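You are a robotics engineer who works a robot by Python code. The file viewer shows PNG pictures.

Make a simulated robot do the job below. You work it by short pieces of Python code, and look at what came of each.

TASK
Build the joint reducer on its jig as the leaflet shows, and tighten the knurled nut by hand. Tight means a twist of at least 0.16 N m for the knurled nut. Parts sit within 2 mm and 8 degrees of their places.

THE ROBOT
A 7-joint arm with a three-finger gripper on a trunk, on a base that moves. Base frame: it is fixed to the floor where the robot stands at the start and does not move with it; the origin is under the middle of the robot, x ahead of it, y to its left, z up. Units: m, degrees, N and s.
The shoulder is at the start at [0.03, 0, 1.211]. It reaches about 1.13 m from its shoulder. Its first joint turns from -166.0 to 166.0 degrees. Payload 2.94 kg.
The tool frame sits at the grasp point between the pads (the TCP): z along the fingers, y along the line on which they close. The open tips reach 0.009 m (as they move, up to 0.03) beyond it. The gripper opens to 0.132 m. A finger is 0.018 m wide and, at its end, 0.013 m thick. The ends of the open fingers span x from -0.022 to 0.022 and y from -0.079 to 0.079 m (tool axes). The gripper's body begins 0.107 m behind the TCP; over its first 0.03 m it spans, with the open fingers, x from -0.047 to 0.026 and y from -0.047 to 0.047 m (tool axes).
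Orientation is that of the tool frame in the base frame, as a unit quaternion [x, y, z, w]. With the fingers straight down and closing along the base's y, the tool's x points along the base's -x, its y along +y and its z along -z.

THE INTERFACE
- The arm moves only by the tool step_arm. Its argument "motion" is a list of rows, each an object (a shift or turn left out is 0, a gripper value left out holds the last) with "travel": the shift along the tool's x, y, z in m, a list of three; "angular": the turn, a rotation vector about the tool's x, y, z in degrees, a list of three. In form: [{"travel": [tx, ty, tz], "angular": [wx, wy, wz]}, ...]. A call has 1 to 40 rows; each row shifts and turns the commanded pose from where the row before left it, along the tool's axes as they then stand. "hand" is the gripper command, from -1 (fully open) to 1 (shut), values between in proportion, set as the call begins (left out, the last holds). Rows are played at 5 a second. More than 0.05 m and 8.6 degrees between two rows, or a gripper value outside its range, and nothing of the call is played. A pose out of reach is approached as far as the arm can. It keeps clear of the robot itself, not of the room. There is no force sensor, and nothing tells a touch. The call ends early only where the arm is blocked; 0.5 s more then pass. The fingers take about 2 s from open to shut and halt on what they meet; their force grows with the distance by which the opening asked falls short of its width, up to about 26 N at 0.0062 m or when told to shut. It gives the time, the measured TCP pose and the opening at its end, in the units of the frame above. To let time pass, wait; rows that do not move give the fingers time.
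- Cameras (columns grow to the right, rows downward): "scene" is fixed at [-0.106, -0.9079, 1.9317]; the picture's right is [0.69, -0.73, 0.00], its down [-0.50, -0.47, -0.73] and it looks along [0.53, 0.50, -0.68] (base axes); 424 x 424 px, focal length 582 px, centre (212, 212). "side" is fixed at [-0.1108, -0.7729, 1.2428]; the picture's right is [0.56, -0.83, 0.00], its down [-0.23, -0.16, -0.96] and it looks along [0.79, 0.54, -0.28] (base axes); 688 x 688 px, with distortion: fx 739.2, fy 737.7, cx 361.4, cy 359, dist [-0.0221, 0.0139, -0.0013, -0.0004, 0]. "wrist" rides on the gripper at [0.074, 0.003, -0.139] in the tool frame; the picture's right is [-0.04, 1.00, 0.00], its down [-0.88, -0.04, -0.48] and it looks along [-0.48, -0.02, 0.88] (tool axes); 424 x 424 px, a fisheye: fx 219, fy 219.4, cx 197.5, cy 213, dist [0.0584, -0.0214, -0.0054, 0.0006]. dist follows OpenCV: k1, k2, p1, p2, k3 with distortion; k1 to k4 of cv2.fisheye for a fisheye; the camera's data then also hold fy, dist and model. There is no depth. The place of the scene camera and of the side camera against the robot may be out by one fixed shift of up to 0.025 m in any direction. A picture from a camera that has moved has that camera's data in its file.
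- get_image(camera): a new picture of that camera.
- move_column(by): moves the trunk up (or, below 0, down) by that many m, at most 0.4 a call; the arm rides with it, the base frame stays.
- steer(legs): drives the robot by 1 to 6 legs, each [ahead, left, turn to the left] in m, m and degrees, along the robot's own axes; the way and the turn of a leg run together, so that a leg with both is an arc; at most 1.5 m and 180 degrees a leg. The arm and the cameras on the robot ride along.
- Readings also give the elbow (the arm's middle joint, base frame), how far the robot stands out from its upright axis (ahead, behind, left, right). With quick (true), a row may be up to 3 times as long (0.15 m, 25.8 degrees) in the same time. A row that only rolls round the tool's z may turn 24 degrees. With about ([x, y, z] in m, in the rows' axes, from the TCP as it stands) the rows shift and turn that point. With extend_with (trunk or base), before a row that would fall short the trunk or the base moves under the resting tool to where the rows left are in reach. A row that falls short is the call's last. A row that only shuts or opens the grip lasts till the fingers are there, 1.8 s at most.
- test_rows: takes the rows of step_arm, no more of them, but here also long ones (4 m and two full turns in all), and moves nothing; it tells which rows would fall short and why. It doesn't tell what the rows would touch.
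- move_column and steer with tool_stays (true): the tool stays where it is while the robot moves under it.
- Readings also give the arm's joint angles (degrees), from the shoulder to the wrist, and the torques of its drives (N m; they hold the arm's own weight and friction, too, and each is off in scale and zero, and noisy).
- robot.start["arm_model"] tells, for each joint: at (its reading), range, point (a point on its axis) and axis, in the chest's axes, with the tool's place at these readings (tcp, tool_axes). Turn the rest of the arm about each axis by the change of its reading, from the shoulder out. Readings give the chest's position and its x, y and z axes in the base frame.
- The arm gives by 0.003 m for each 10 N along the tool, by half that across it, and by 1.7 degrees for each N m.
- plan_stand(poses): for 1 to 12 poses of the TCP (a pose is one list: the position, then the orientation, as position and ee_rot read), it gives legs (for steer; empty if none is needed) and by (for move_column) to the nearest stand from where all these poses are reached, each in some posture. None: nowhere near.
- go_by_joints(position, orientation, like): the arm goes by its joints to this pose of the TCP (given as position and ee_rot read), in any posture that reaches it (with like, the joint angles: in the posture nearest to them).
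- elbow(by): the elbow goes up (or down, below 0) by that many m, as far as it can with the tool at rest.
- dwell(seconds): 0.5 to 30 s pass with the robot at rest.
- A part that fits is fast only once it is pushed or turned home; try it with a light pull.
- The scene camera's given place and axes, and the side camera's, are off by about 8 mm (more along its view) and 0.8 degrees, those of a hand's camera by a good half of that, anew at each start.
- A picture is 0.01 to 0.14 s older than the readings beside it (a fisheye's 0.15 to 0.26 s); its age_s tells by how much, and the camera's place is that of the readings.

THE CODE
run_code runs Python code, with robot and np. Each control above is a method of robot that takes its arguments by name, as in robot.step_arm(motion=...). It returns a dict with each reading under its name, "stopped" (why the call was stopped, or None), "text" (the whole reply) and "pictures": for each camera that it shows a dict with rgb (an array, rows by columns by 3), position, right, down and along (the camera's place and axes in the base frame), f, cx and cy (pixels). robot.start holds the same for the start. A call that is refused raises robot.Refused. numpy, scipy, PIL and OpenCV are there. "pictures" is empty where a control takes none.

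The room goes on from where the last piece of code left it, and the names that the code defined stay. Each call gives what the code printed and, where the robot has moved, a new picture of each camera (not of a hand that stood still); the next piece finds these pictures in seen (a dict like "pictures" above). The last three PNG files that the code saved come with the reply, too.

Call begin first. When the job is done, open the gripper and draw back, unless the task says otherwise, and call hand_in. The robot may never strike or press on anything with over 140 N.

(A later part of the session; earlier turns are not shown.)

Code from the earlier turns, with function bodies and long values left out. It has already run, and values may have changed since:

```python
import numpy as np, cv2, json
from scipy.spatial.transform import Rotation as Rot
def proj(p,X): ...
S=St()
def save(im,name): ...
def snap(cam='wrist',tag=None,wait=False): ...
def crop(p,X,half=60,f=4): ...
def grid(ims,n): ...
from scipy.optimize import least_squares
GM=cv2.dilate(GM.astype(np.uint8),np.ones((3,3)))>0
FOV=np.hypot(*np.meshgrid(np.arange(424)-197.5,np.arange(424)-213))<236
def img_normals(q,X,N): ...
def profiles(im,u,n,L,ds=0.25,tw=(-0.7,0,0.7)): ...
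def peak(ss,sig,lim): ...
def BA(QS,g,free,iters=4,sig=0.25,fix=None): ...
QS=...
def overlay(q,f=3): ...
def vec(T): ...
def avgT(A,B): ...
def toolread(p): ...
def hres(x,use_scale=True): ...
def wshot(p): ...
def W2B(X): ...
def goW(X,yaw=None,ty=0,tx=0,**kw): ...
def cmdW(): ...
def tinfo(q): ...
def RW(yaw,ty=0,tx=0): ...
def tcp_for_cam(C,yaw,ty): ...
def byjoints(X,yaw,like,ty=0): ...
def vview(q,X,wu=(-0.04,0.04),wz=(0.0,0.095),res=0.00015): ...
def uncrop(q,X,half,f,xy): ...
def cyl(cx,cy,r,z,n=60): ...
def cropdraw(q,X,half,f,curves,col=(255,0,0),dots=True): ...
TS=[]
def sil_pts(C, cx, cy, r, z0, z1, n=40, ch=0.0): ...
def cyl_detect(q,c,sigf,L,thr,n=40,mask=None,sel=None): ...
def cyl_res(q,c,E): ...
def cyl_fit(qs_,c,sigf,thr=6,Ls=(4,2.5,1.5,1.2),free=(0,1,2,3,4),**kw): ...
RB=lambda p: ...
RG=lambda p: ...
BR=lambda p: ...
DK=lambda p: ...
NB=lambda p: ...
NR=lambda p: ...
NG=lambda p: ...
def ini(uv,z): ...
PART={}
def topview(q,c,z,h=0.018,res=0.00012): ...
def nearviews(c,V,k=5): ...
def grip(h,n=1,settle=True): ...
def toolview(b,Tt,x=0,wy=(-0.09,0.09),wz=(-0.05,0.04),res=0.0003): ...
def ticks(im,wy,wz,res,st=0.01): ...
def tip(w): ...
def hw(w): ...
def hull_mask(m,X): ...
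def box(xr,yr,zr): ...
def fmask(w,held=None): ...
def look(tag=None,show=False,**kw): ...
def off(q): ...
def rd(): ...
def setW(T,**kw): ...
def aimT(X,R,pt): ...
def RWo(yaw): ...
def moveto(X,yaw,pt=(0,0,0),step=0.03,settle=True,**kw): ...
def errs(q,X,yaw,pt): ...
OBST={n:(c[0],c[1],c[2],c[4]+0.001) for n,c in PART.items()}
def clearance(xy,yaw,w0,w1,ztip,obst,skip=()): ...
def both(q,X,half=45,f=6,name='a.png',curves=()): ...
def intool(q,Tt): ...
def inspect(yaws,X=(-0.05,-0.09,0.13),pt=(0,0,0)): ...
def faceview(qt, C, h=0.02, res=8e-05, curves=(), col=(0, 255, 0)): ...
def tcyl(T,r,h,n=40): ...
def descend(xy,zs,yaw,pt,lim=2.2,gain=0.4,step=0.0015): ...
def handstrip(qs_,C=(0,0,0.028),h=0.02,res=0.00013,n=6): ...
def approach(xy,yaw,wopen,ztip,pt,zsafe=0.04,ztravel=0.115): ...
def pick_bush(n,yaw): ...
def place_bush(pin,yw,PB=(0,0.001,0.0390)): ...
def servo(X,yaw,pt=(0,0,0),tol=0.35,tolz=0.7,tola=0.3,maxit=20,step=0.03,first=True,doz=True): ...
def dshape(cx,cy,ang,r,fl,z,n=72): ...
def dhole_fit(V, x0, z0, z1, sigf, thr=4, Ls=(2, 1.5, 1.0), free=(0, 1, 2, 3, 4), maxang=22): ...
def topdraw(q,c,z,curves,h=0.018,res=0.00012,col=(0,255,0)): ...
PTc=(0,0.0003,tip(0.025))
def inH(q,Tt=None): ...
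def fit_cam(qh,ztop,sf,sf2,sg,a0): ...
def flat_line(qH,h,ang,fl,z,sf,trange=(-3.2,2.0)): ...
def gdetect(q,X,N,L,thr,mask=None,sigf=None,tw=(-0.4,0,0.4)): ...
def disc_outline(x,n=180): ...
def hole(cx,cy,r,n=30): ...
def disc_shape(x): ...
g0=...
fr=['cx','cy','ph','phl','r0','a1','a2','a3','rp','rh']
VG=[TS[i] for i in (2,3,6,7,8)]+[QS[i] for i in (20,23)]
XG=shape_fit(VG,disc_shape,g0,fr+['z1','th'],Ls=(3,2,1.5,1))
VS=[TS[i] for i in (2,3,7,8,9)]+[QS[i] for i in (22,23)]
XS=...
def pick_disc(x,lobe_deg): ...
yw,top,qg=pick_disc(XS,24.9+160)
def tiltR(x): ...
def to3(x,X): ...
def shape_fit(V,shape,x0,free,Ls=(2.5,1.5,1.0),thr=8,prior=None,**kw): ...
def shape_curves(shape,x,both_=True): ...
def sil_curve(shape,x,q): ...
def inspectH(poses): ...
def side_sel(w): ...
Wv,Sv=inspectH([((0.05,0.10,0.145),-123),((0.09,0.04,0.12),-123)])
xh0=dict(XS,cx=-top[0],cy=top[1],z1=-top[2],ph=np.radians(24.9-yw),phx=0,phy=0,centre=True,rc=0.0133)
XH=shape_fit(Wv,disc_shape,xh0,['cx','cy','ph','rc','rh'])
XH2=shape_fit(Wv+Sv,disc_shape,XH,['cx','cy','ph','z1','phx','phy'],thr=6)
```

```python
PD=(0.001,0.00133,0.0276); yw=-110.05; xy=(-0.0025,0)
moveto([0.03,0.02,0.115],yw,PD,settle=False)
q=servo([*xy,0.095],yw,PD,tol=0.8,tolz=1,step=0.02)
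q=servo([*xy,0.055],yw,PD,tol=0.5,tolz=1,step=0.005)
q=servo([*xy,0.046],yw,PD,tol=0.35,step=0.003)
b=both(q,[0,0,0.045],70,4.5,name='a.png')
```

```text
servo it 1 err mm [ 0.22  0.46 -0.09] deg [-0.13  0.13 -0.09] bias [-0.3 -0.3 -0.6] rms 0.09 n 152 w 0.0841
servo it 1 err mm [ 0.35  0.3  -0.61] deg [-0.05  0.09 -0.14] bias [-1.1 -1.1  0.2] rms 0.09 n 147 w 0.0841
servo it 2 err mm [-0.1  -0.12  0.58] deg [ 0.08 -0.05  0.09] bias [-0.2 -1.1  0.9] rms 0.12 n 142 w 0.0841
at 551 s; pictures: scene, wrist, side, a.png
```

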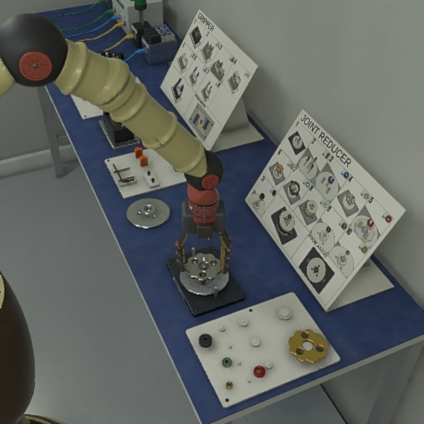

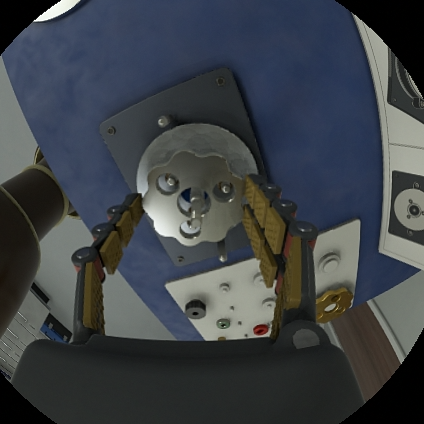

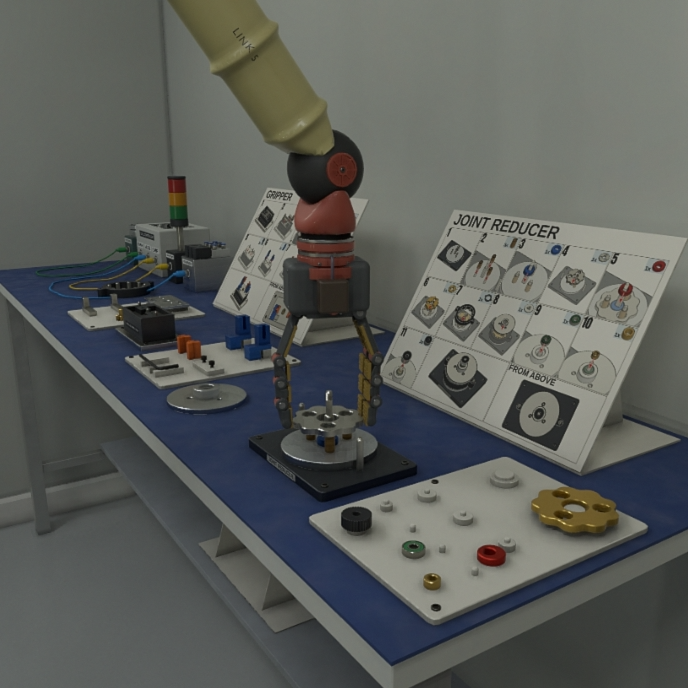

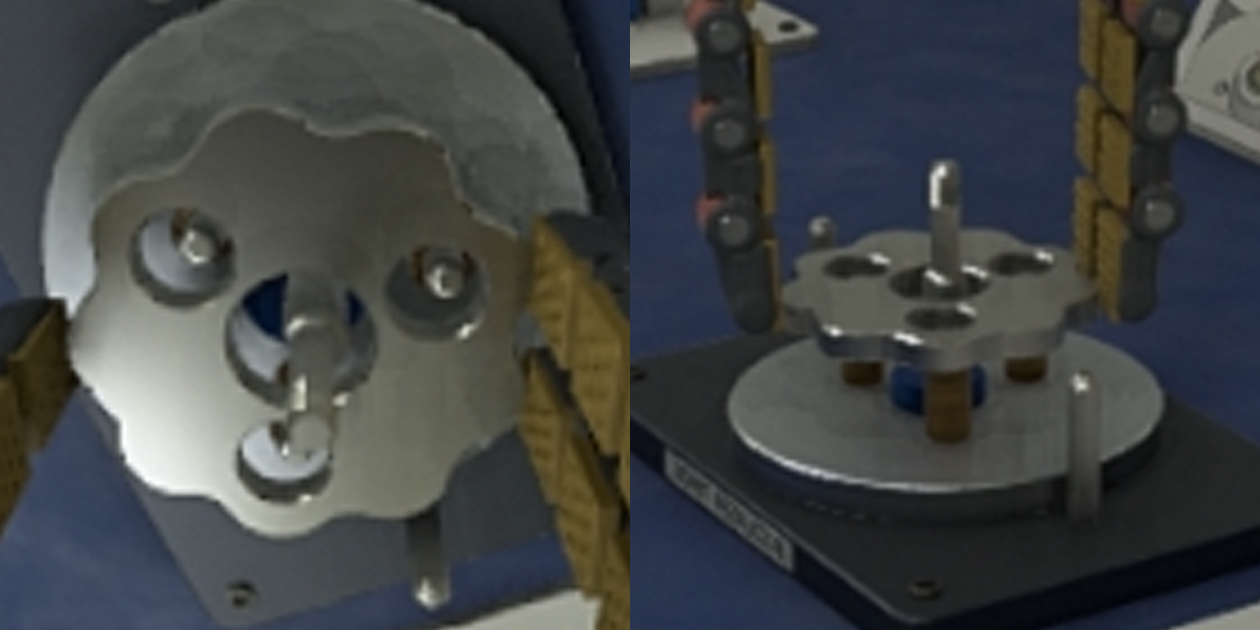

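```python
D=descend(xy,[0.042,0.038,0.034],yw,PD,lim=2.8)
if len(D)==3:
    q=servo([*xy,0.032],yw,PD,tol=0.35,step=0.002)
    D+=descend(xy,[0.0285,0.0255,0.023],yw,PD,lim=2.8,step=0.001)
save(handstrip(D,C=(0,0,0.022),h=0.05,res=0.00022,n=3),'b.png'); b=both(D[-1],[0,0,0.035],70,4.5,name='a.png')
```

```text
z 42.0 err [0.37 0.08 0.15] deg [ 0.03 -0.03  0.14] w 0.0841 tq [-24.22, -17.67, -11.4] rms 0.12
z 38.0 err [0.59 0.27 0.82] deg [ 0.05 -0.03  0.11] w 0.0841 tq [-24.49, -17.81, -11.26] rms 0.12
z 34.0 err [-0.16  0.44  1.68] deg [ 0.06 -0.05  0.12] w 0.0841 tq [-24.37, -17.74, -11.5] rms 0.12
servo it 5 err mm [-0.27 -0.08 -0.74] deg [ 0.04 -0.02  0.12] bias [-1.4 -2.   0. ] rms 0.13 n 128 w 0.0841
z 28.5 err [-0.39  0.2  -1.07] deg [ 0.05 -0.01  0.12] w 0.0841 tq [-24.46, -17.6, -11.17] rms 0.13
z 25.5 err [ 0.12 -0.02 -0.46] deg [ 0.03 -0.02  0.14] w 0.0841 tq [-24.62, -17.96, -11.61] rms 0.12
z 23.0 err [-0.14 -0.42 -1.09] deg [ 0.08 -0.03  0.13] w 0.0841 tq [-24.53, -17.68, -11.31] rms 0.14
at 566 s; pictures: scene, wrist, side, b.png, a.png
```

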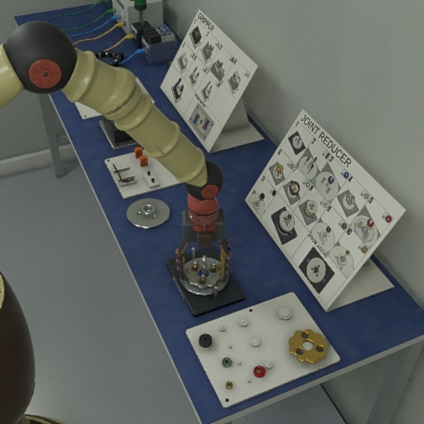

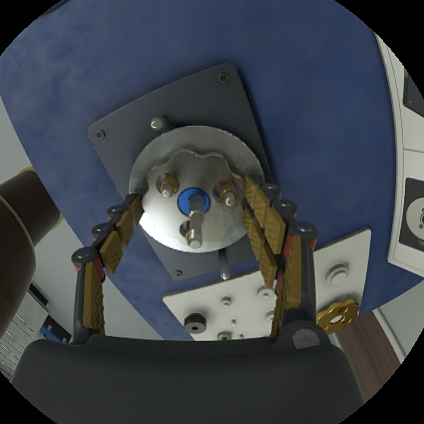

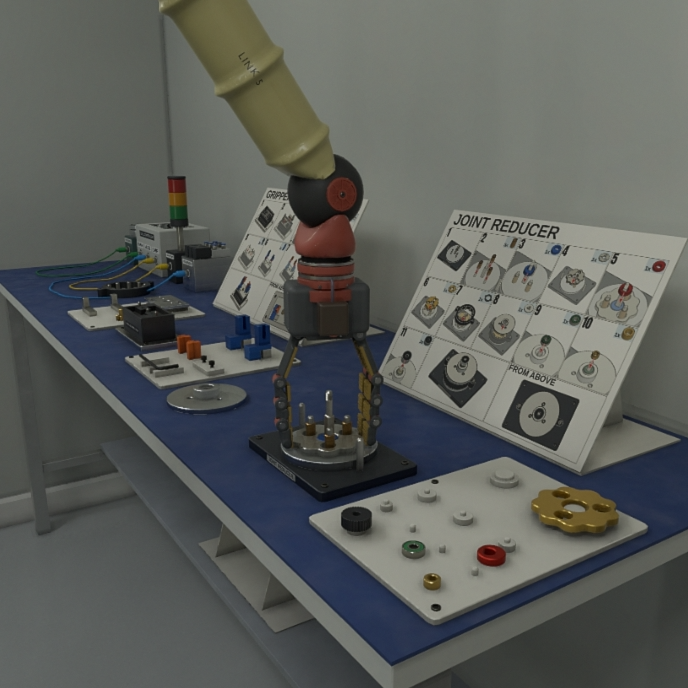

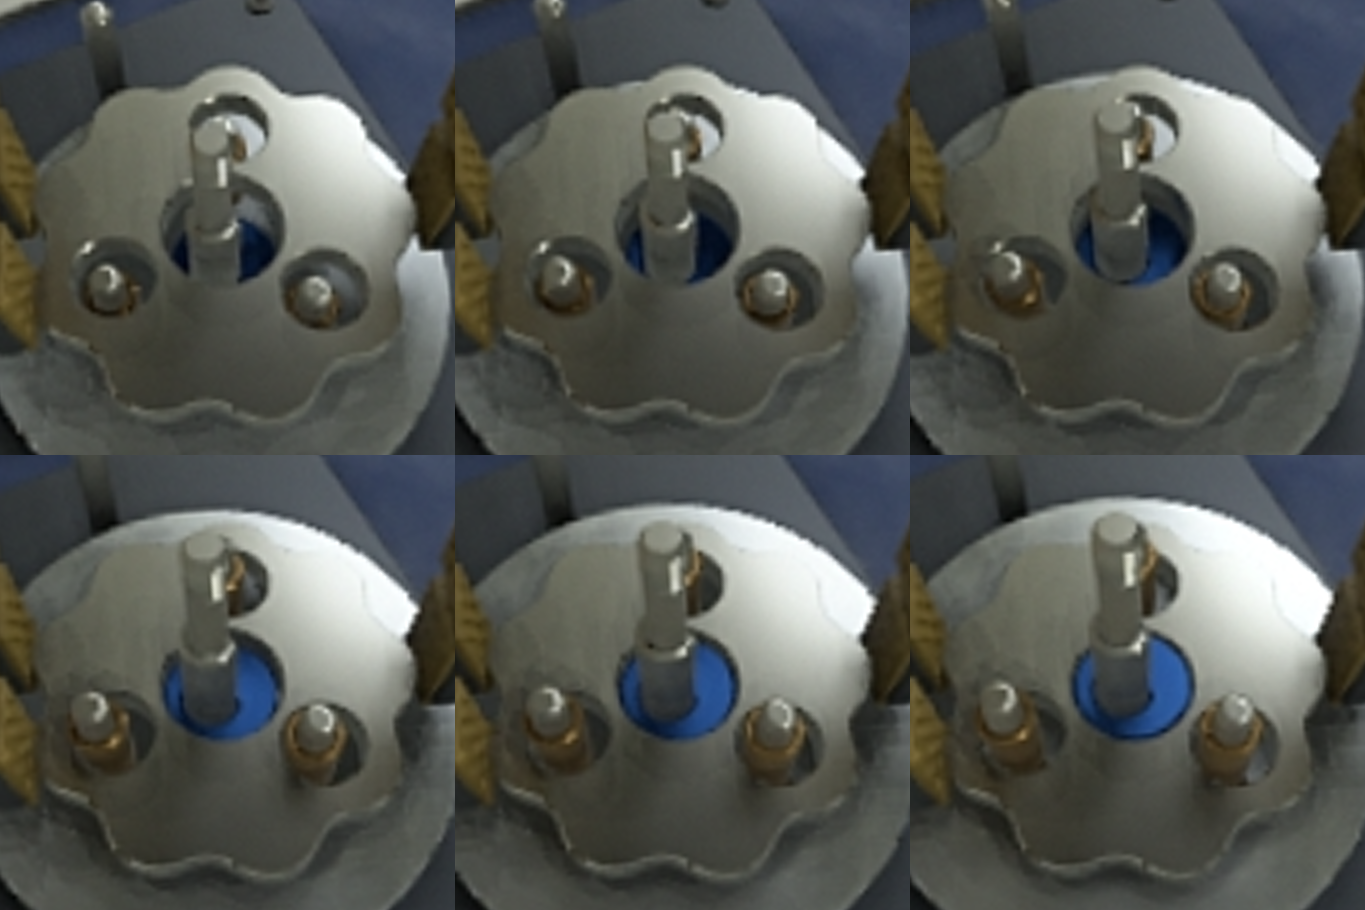

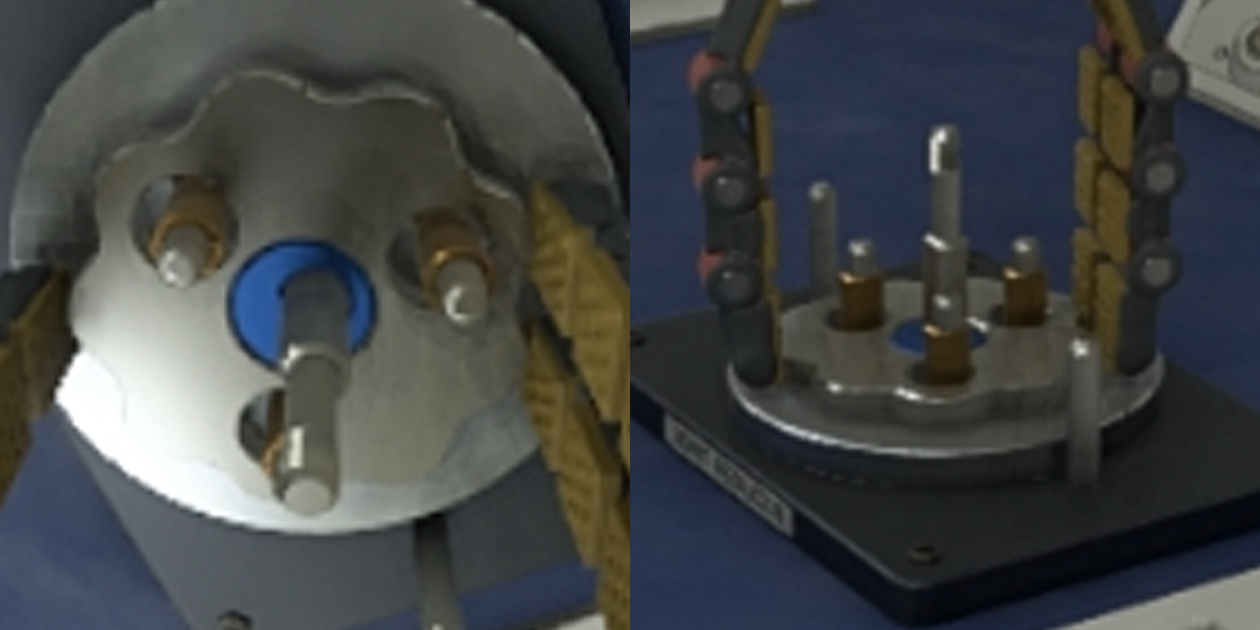

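```python
print(grip(hw(0.094))); S.held=None
moveto([*xy,0.04],yw,PD,step=0.004,settle=False); moveto([*xy,0.11],yw,PD)
q=look(show=True); XSp=dict(XS,cx=-0.0025,cy=0,ph=0,z1=0.0297)
b=both(q,[0,0,0.035],60,5,name='a.png',curves=shape_curves(disc_shape,XSp,False))
OBST.pop('sil'); OBST['pd4']=(0.0275,-0.1545,0.011,0.013)
c=PART['red']
print([(y,float(clearance(c,y,0.024,0.034,0.0085,OBST,('red',))[0]),clearance(c,y,0.024,0.034,0.0085,OBST,('red',))[1]) for y in range(-170,150,10)])
```

```text
0.0943
tool mm [ -1.67   0.21 138.27] -cmd [3.85 2.79 0.69] rot [-0.26  0.49 -0.06] rms 0.10 n 233 w 0.0943
[(-170, 6.5, 'pd3'), (-160, 2.2, 'pd3'), (-150, -2.1, 'pd3'), (-140, -6.4, 'pd3'), (-130, -8.0, 'pd3'), (-120, -8.0, 'pd3'), (-110, -8.0, 'pd3'), (-100, -8.0, 'pd3'), (-90, -8.0, 'pd3'), (-80, -8.0, 'pd3'), (-70, -8.0, 'pd3'), (-60, -8.0, 'pd3'), (-50, -8.0, 'pd3'), (-40, -8.0, 'pd3'), (-30, -8.0, 'pd3'), (-20, -8.0, 'pd3'), (-10, -6.4, 'pd3'), (0, -2.1, 'pd3'), (10, 2.3, 'pd3'), (20, 6.5, 'pd3'), (30, 7.0, 'pg5'), (40, 3.4, 'pg5'), (50, 1.0, 'pg5'), (60, -2.1, 'pg5'), (70, -3.6, 'pd3'), (80, -7.4, 'pd3'), (90, -8.0, 'pd3'), (100, -8.0, 'pd3'), (110, -8.0, 'pd3'), (120, -8.0, 'pd3'), (130, -7.4, 'pd3'), (140, -3.6, 'pd3')]
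at 570 s; pictures: scene, wrist, side, a.png
```

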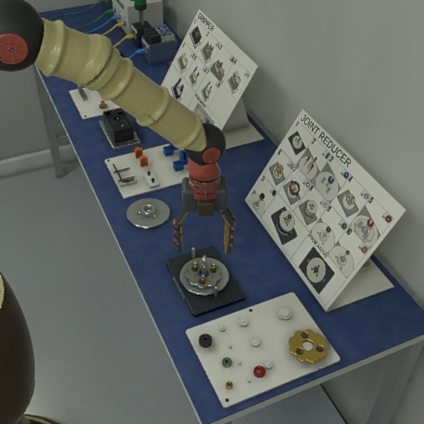

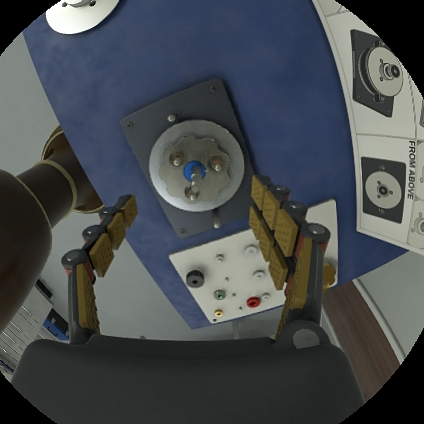

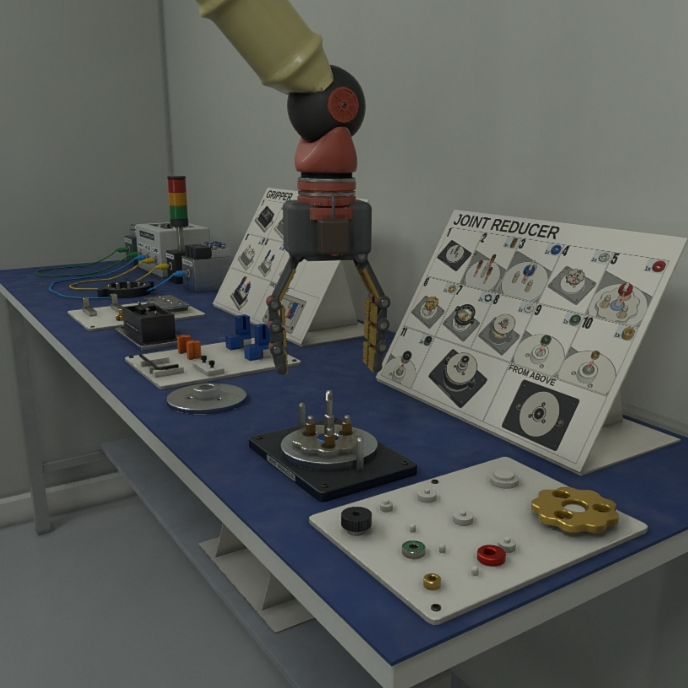

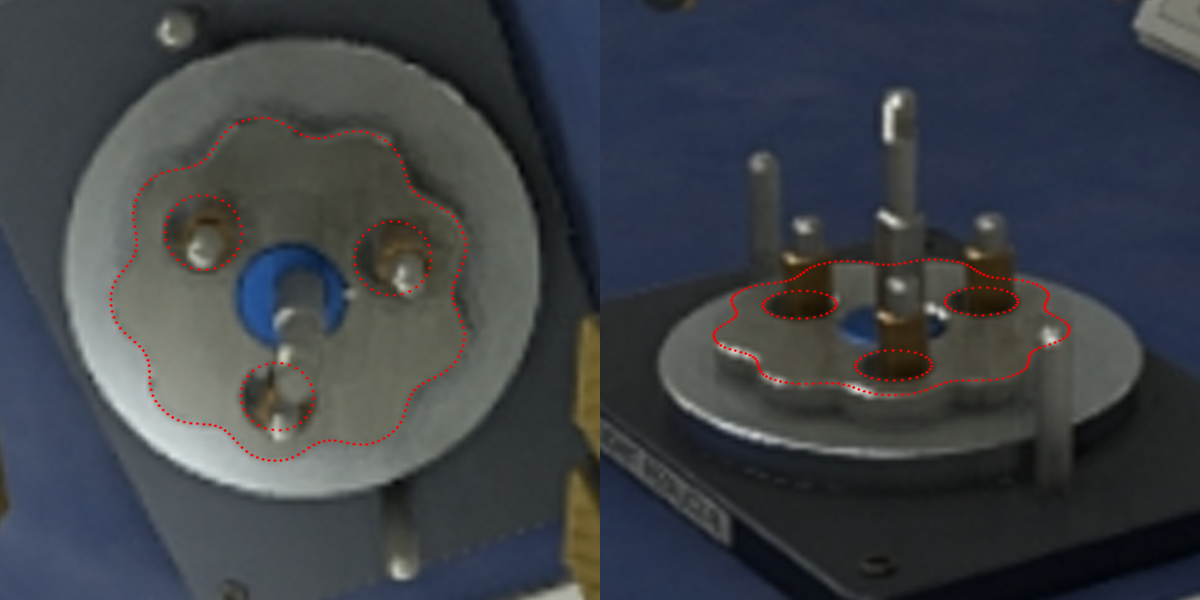

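```python
c=PART['red']; yw=25
q=approach(c[:2],yw,0.034,0.0086,PTc,zsafe=0.03); b0=wshot(snap('side'))
print(grip(hw(0.029)),grip(hw(0.023)),grip(hw(0.017))); S.held=(0,0,0.014,0.023,0.034)
qg=look(show=True); b1=wshot(snap('side'))
moveto([c[0],c[1],0.025],yw,PTc,step=0.003,settle=False); moveto([c[0],c[1],0.06],yw,PTc,settle=False); moveto([0.04,-0.265,0.06],yw,PTc)
qh=look(show=True)
X=[c[0],c[1],0.012]; save(grid([crop(v,X,35,6) for v in (q,qg,b0,b1)],4),'b.png')
top=np.linalg.inv(qg['tool'])@[c[0],c[1],0.014,1]; print(top)
cc,xh,im=fit_cam(qh,-top[2],NG,NG,1,104)
save(im,'a.png')
```

```text
servo it 1 err mm [0.02 0.22 0.35] deg [-0.03  0.15  0.18] bias [-0.6 -2.4 -1. ] rms 0.08 n 194 w 0.0346
servo it 4 err mm [-0.09 -0.15  0.04] deg [ 0.04 -0.23 -0.05] bias [ 0.1 -1.8 -0.2] rms 0.09 n 178 w 0.0346
0.029 0.0251 0.0246
tool mm [   2.23 -280.14   38.22] -cmd [-0.32  2.11  0.02] rot [-0.25  0.52 -0.41] rms 0.09 n 183 w 0.0246
tool mm [  42.75 -266.46   88.77] -cmd [ 2.7   0.81 -0.83] rot [-0.28  0.57 -0.41] rms 0.09 n 261 w 0.0246
[-0.0003 -0.0001  0.0242  1.    ]
outer [ -0.1456   0.7441  12.7855 -31.4242 -25.0242] 0.13 hole [-0.7215  3.1622] 102.33903873816574 [6.1481 4.5004] 0.15 ecc 2.4857853181227134 103.39455165769864
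at 594 s; pictures: scene, wrist, side, b.png, a.png
```

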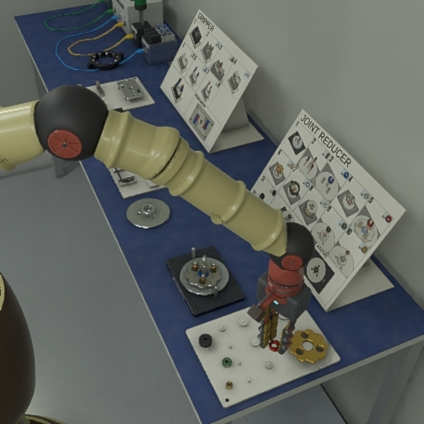

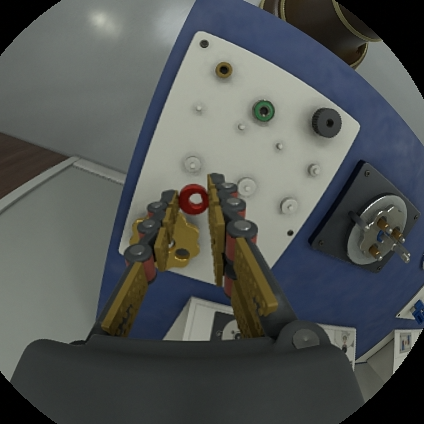

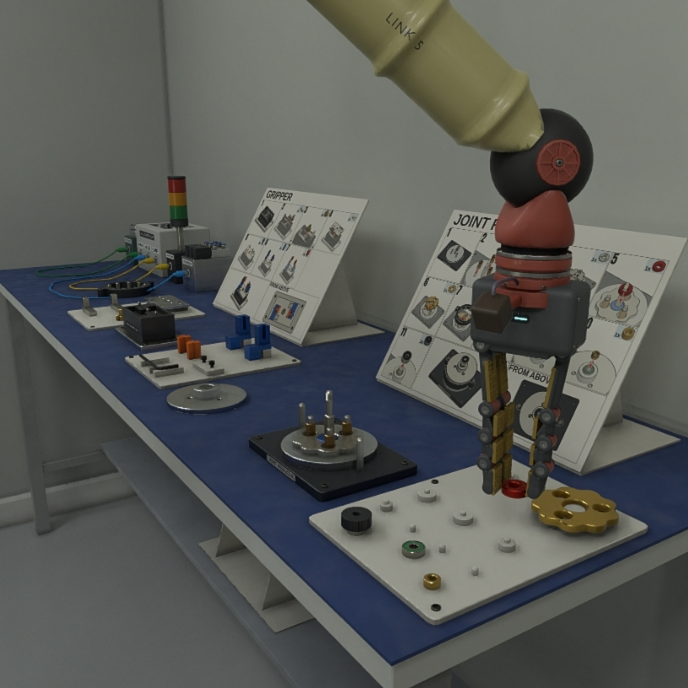

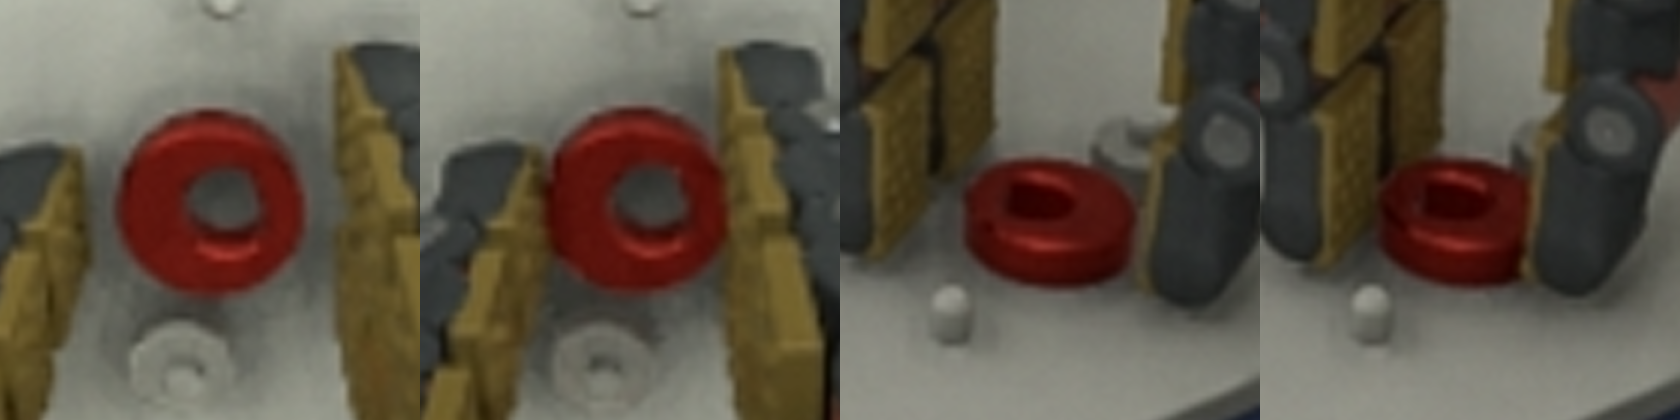

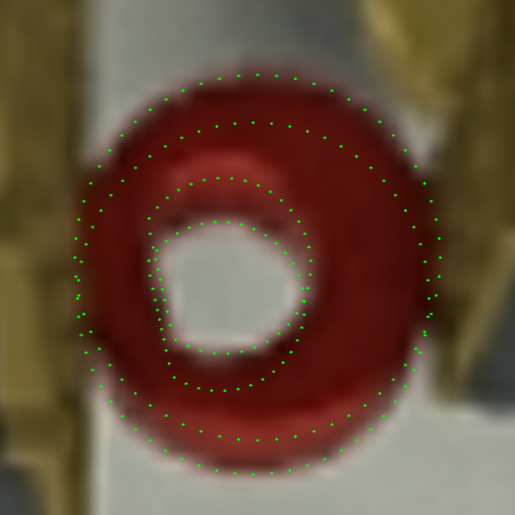

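```python
OBST.pop('red')
PC=(0.00072,0.00316,0.0322); yw=77
moveto([0.02,-0.24,0.115],40,PC,settle=False); moveto([0,0,0.115],yw,PC,settle=False)
q=servo([0,0,0.0905],yw,PC,tol=0.45,step=0.01)
D=descend((0,0),[0.085,0.078,0.070,0.063],yw,PC,step=0.002,lim=3)
q=servo([0,0,0.059],yw,PC,tol=0.3,step=0.002)
D2=descend((0,0),[0.0555,0.0525,0.0498],yw,PC,step=0.001,lim=2.8)
save(handstrip(D+[q]+D2,n=4),'b.png'); b=both(D2[-1],[0,0,0.055],30,9,name='c.png')
```

```text
servo it 3 err mm [ 0.14  0.14 -0.83] deg [ 0.3  -0.02 -0.1 ] bias [-1.9 -1.9  0.7] rms 0.11 n 170 w 0.0246
z 85.0 err [ 0.26  1.63 -1.1 ] deg [ 0.32  0.14 -0.08] w 0.0246 tq [-23.27, -17.92, -13.31] rms 0.11
z 78.0 err [ 0.23 -0.33  0.05] deg [ 0.33  0.1  -0.1 ] w 0.0246 tq [-23.47, -17.78, -12.92] rms 0.10
z 70.0 err [ 0.33 -0.48 -0.39] deg [ 0.32  0.11 -0.09] w 0.0246 tq [-23.44, -17.54, -12.65] rms 0.10
z 63.0 err [ 0.31 -0.48 -1.33] deg [ 0.32 -0.04 -0.08] w 0.0246 tq [-23.48, -16.94, -10.81] rms 0.11
servo it 9 err mm [0.02 0.05 0.45] deg [ 0.29 -0.17 -0.14] bias [-1.8 -2.5  1.9] rms 0.12 n 162 w 0.0246
z 55.5 err [-0.3  -0.05  0.47] deg [ 0.19 -0.12 -0.07] w 0.0246 tq [-22.95, -17.32, -11.68] rms 0.10
z 52.5 err [-0.25 -0.3  -0.42] deg [ 0.43 -0.03 -0.15] w 0.0246 tq [-23.89, -17.86, -12.65] rms 0.13
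z 49.8 err [-0.23 -0.26  1.26] deg [ 0.44 -0.01 -0.14] w 0.0246 tq [-23.85, -17.39, -11.96] rms 0.11
at 625 s; pictures: scene, wrist, side, b.png, c.png
```

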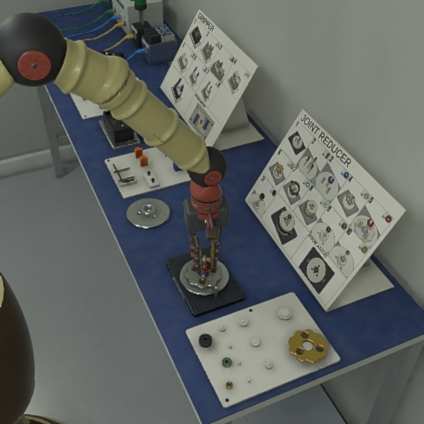

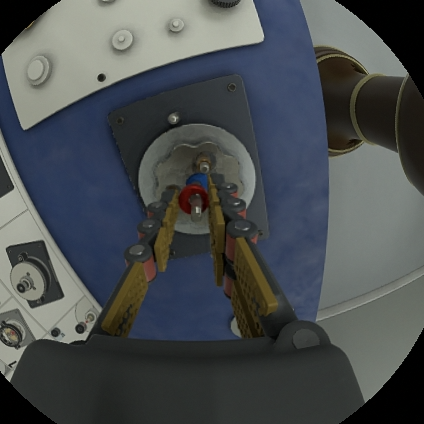

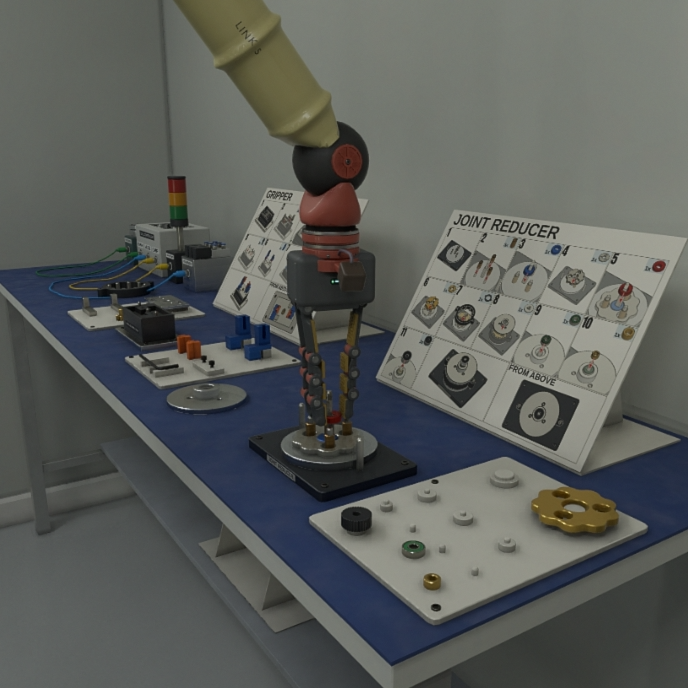

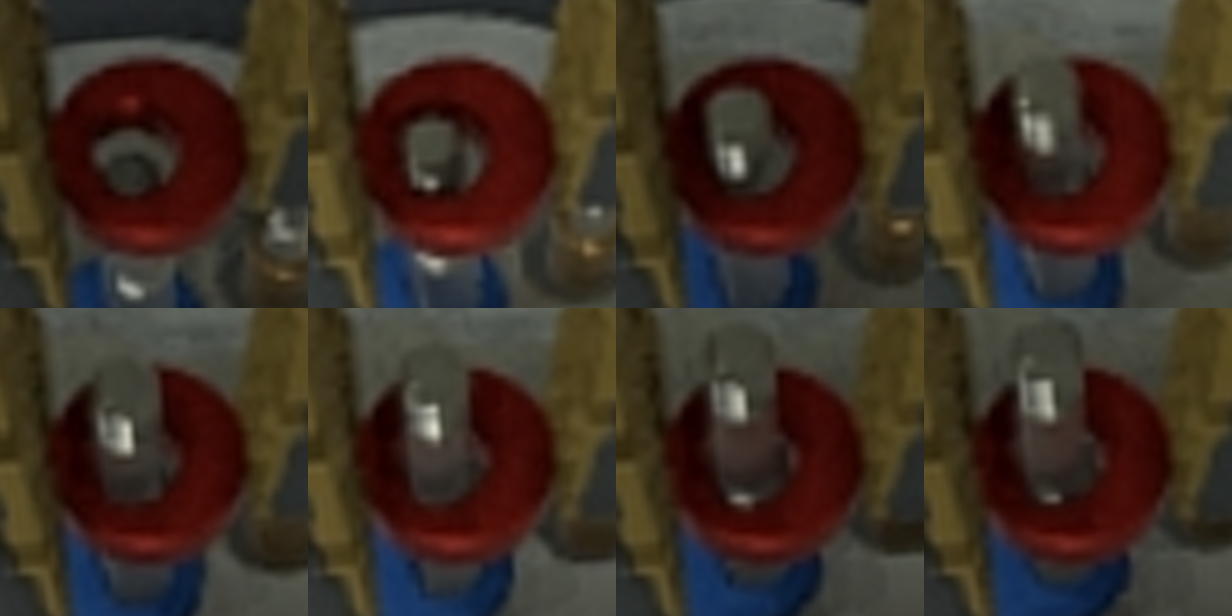

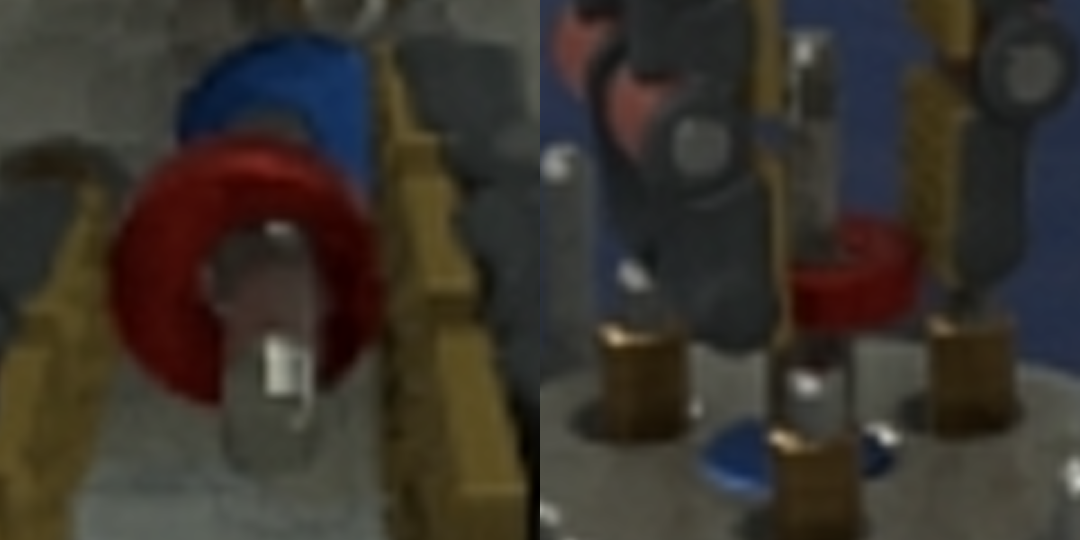

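```python
D2=descend((0,0),[0.0488],yw,PC,step=0.001,lim=2.8)
print(grip(hw(0.031))); S.held=None
moveto([0,0,0.065],yw,PC,step=0.004,settle=False); moveto([0,0,0.105],yw,PC)
q=look(show=True); b=both(q,[0,0,0.035],35,8,name='a.png',curves=[cyl(0.0025,0,0.0128,z,40) for z in (0.0308,0.0372)])
```

```text
z 48.8 err [-0.13 -0.15  0.9 ] deg [ 0.33  0.04 -0.12] w 0.0246 tq [-23.47, -18.02, -13.44] rms 0.12
0.0307
tool mm [  5.93  -2.78 137.62] -cmd [ 4.29 -0.33 -1.47] rot [-0.27  0.34 -0.18] rms 0.11 n 180 w 0.0307
at 631 s; pictures: scene, wrist, side, a.png
```

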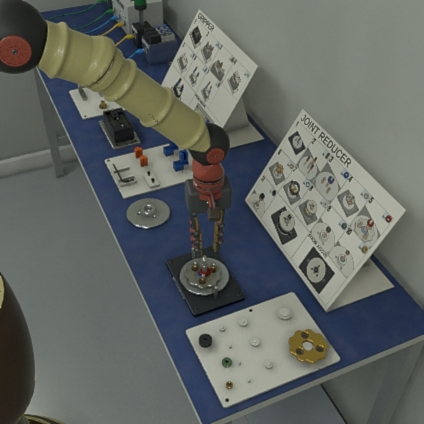

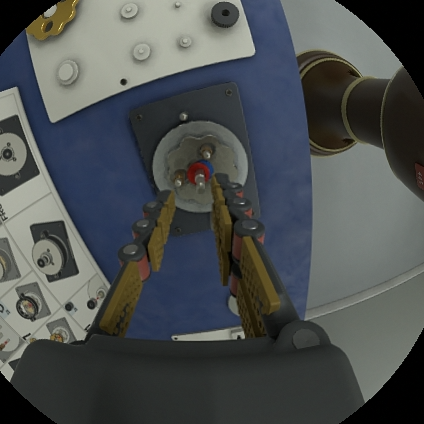

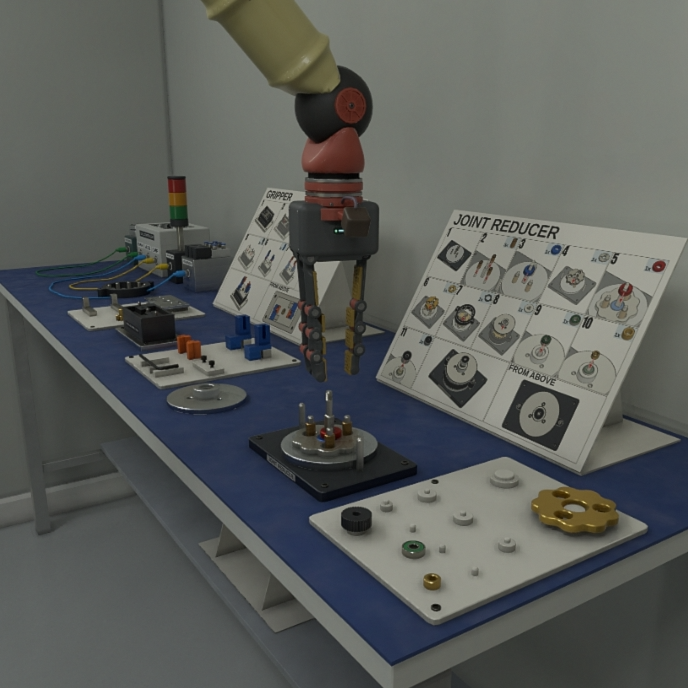

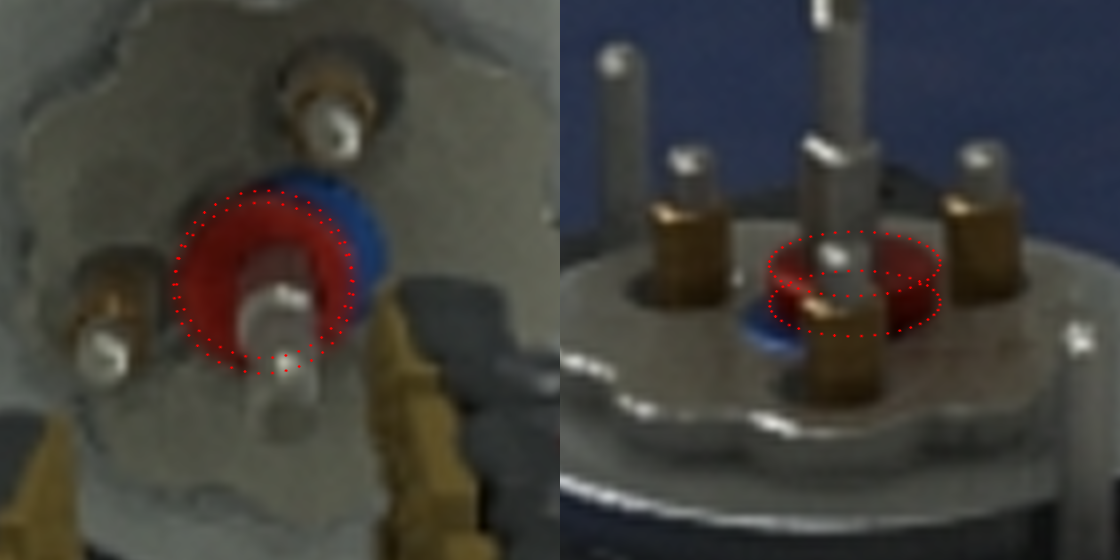

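```python
yw,top,qg=pick_disc(XG,74.96+20+80)
moveto([0.05,-0.1,0.16],-30,settle=False)
Wv,Sv=inspectH([((0.05,0.10,0.145),57),((0.09,0.04,0.12),57)])
for b in Sv: b['sel']=side_sel(0.084)
xh0=dict(XG,cx=-top[0],cy=top[1],z1=-top[2],ph=np.radians(74.96-yw),phx=0,phy=0,centre=True,rc=0.0133)
XH=shape_fit(Wv,disc_shape,xh0,['cx','cy','ph','rc','rh'])
XH2=shape_fit(Wv+Sv,disc_shape,XH,['cx','cy','ph','z1','phx','phy'],thr=6)
save(grid([cropdraw(v,[0,0,-0.02],65,5,sil_curve(disc_shape,XH2,v),(0,255,0)) for v in Wv+Sv],2),'a.png')
```

```text
servo it 5 err mm [-0.39 -0.19  0.53] deg [ 0.08 -0.23  0.06] bias [ 0.4 -1.1  0.9] rms 0.14 n 126 w 0.0961
servo it 2 err mm [-0.16  0.13  0.11] deg [ 0.16 -0.05  0.08] bias [ 0.9 -1.2  0.9] rms 0.17 n 111 w 0.0961
0.0866 0.0839 0.0839
tool mm [ 124.08 -270.02   40.84] -cmd [-0.13  1.34 -0.2 ] rot [ 0.07  0.44 -0.43] rms 0.11 n 110 w 0.0839
top in tool [-0.161   0.7522 20.1015]
{'cx': 0.13, 'cy': 1.3, 'ph': 169.78, 'rc': 13.27, 'rh': 8.89} rms 0.25 n 523
{'cx': 0.33, 'cy': 1.22, 'ph': 169.83, 'z1': -20.64, 'phx': 0.17, 'phy': -0.41} rms 0.28 n 929
at 666 s; pictures: scene, wrist, side, b.png, a.png
```

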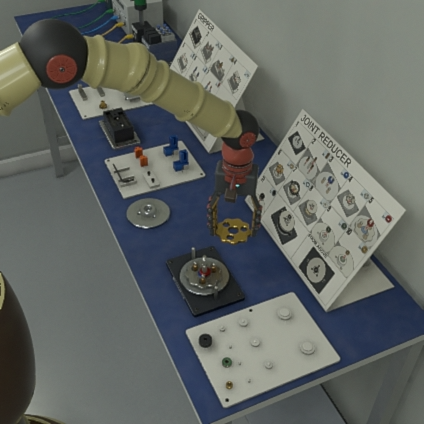

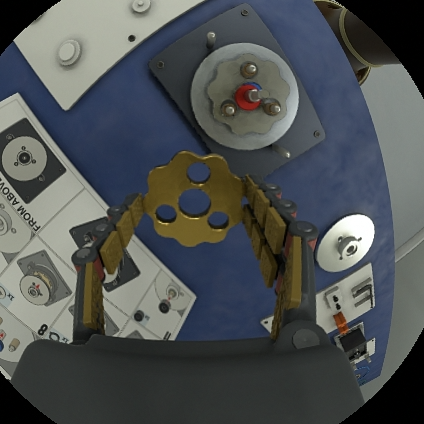

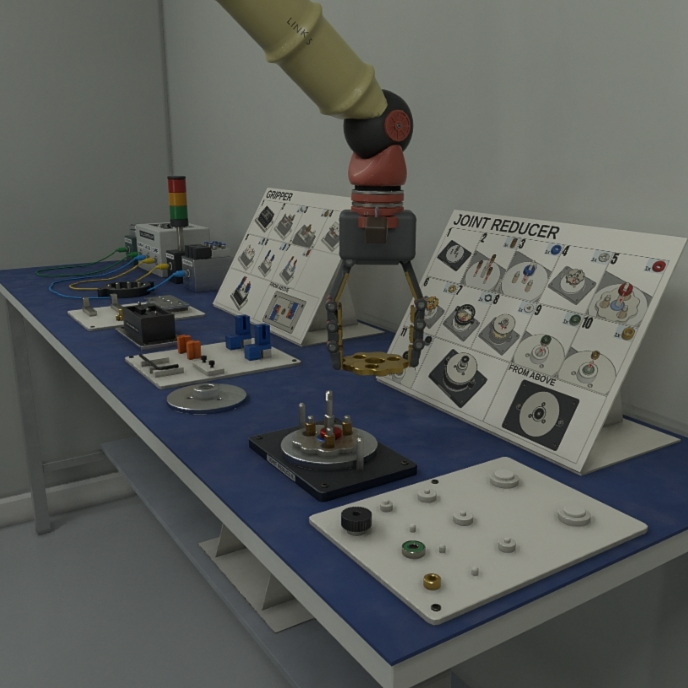

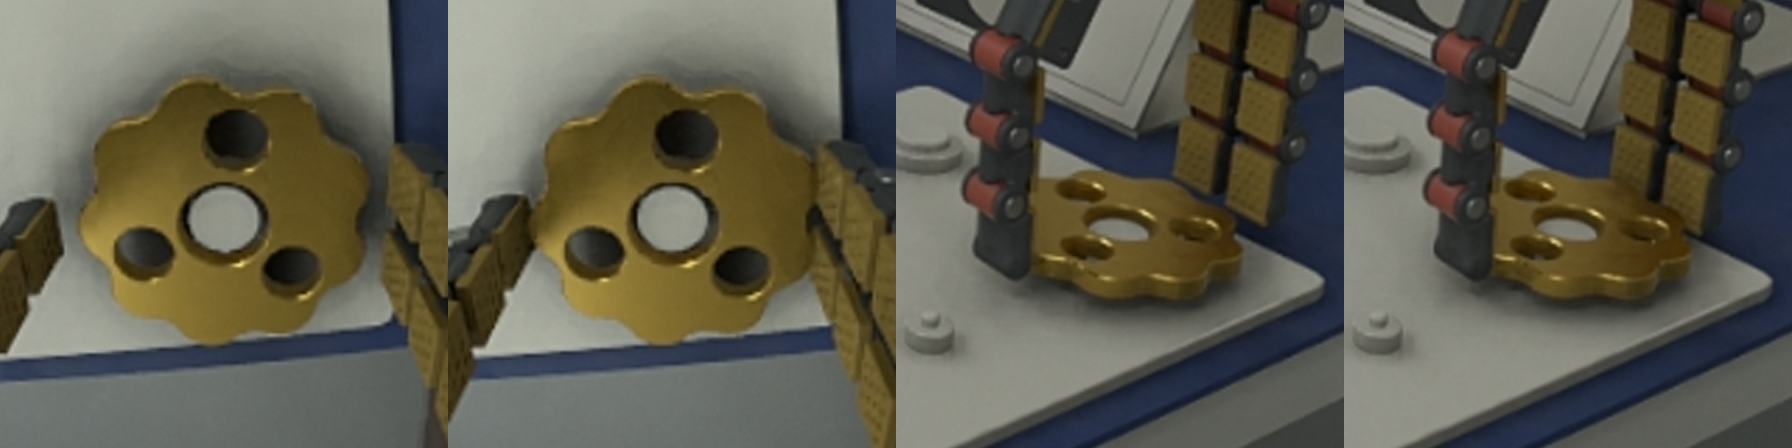

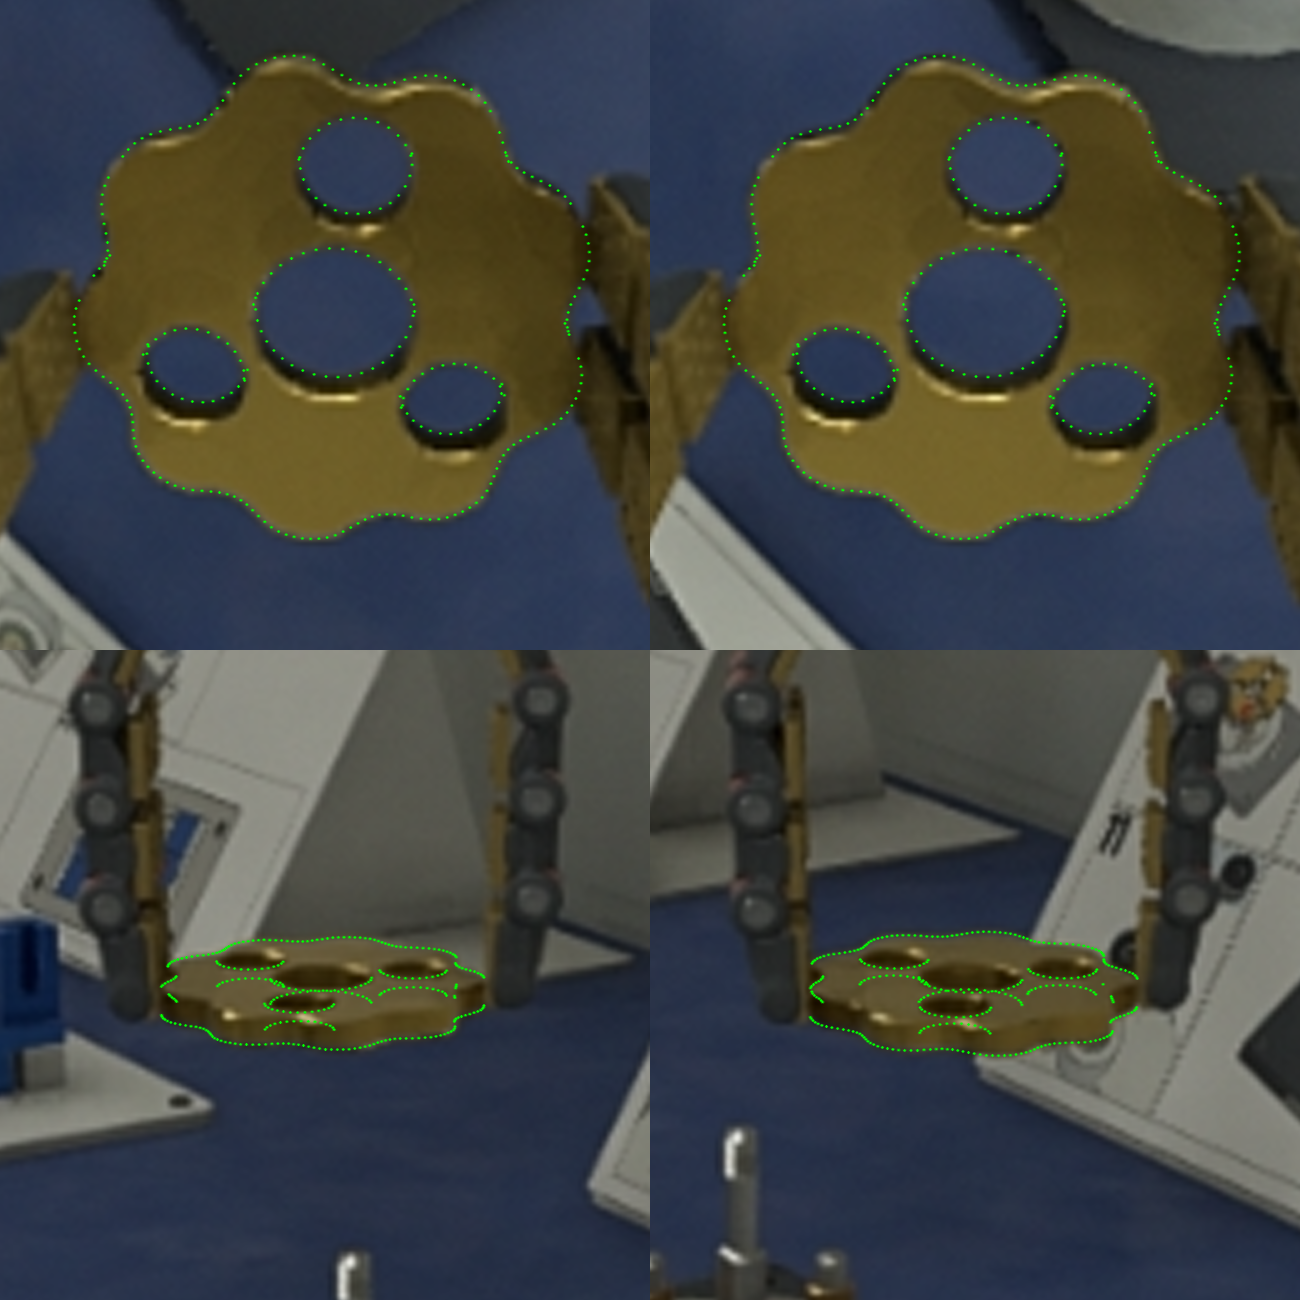

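```python
OBST.pop('gold')
PD=(-0.00025,0.00126,0.0281); yw=70.2; xy=(0.0025,0)
moveto([0.03,0.02,0.115],yw,PD,settle=False)
q=servo([*xy,0.095],yw,PD,tol=0.8,tolz=1,step=0.02)
q=servo([*xy,0.055],yw,PD,tol=0.5,tolz=1,step=0.005)
q=servo([*xy,0.046],yw,PD,tol=0.35,step=0.003)
D=[q]+descend(xy,[0.0425,0.0395,0.0365,0.0335,0.031],yw,PD,lim=2.8,step=0.001)
save(handstrip(D,C=(0,0,0.022),h=0.05,res=0.00022,n=3),'b.png'); b=both(D[-1],[0,0,0.04],70,4.5,name='a.png')
```

```text
servo it 1 err mm [ 0.48 -0.66 -0.02] deg [-0.08 -0.07  0.16] bias [-1.4 -2.2  0.3] rms 0.10 n 138 w 0.0839
servo it 4 err mm [0.12 0.07 0.37] deg [ 0.01 -0.11  0.12] bias [-2.5 -1.6  1.9] rms 0.12 n 141 w 0.0839
servo it 5 err mm [ 0.01  0.15 -0.37] deg [0.02 0.07 0.15] bias [-2.1 -1.4  1.8] rms 0.12 n 136 w 0.0839
z 42.5 err [ 0.53  0.22 -0.21] deg [ 0.08 -0.    0.12] w 0.0839 tq [-24.08, -17.82, -11.67] rms 0.12
z 39.5 err [0.49 0.67 0.14] deg [0.03 0.04 0.14] w 0.0839 tq [-24.24, -17.79, -11.71] rms 0.12
z 36.5 err [ 0.25 -1.35  1.08] deg [0.03 0.08 0.12] w 0.0839 tq [-24.58, -17.87, -11.62] rms 0.13
z 33.5 err [ 0.19 -0.15  0.86] deg [0.1  0.07 0.12] w 0.0839 tq [-25.11, -18.07, -12.03] rms 0.13
z 31.0 err [0.04 0.17 0.75] deg [0.01 0.03 0.13] w 0.0839 tq [-25.04, -17.81, -11.12] rms 0.12
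at 690 s; pictures: scene, wrist, side, b.png, a.png
```

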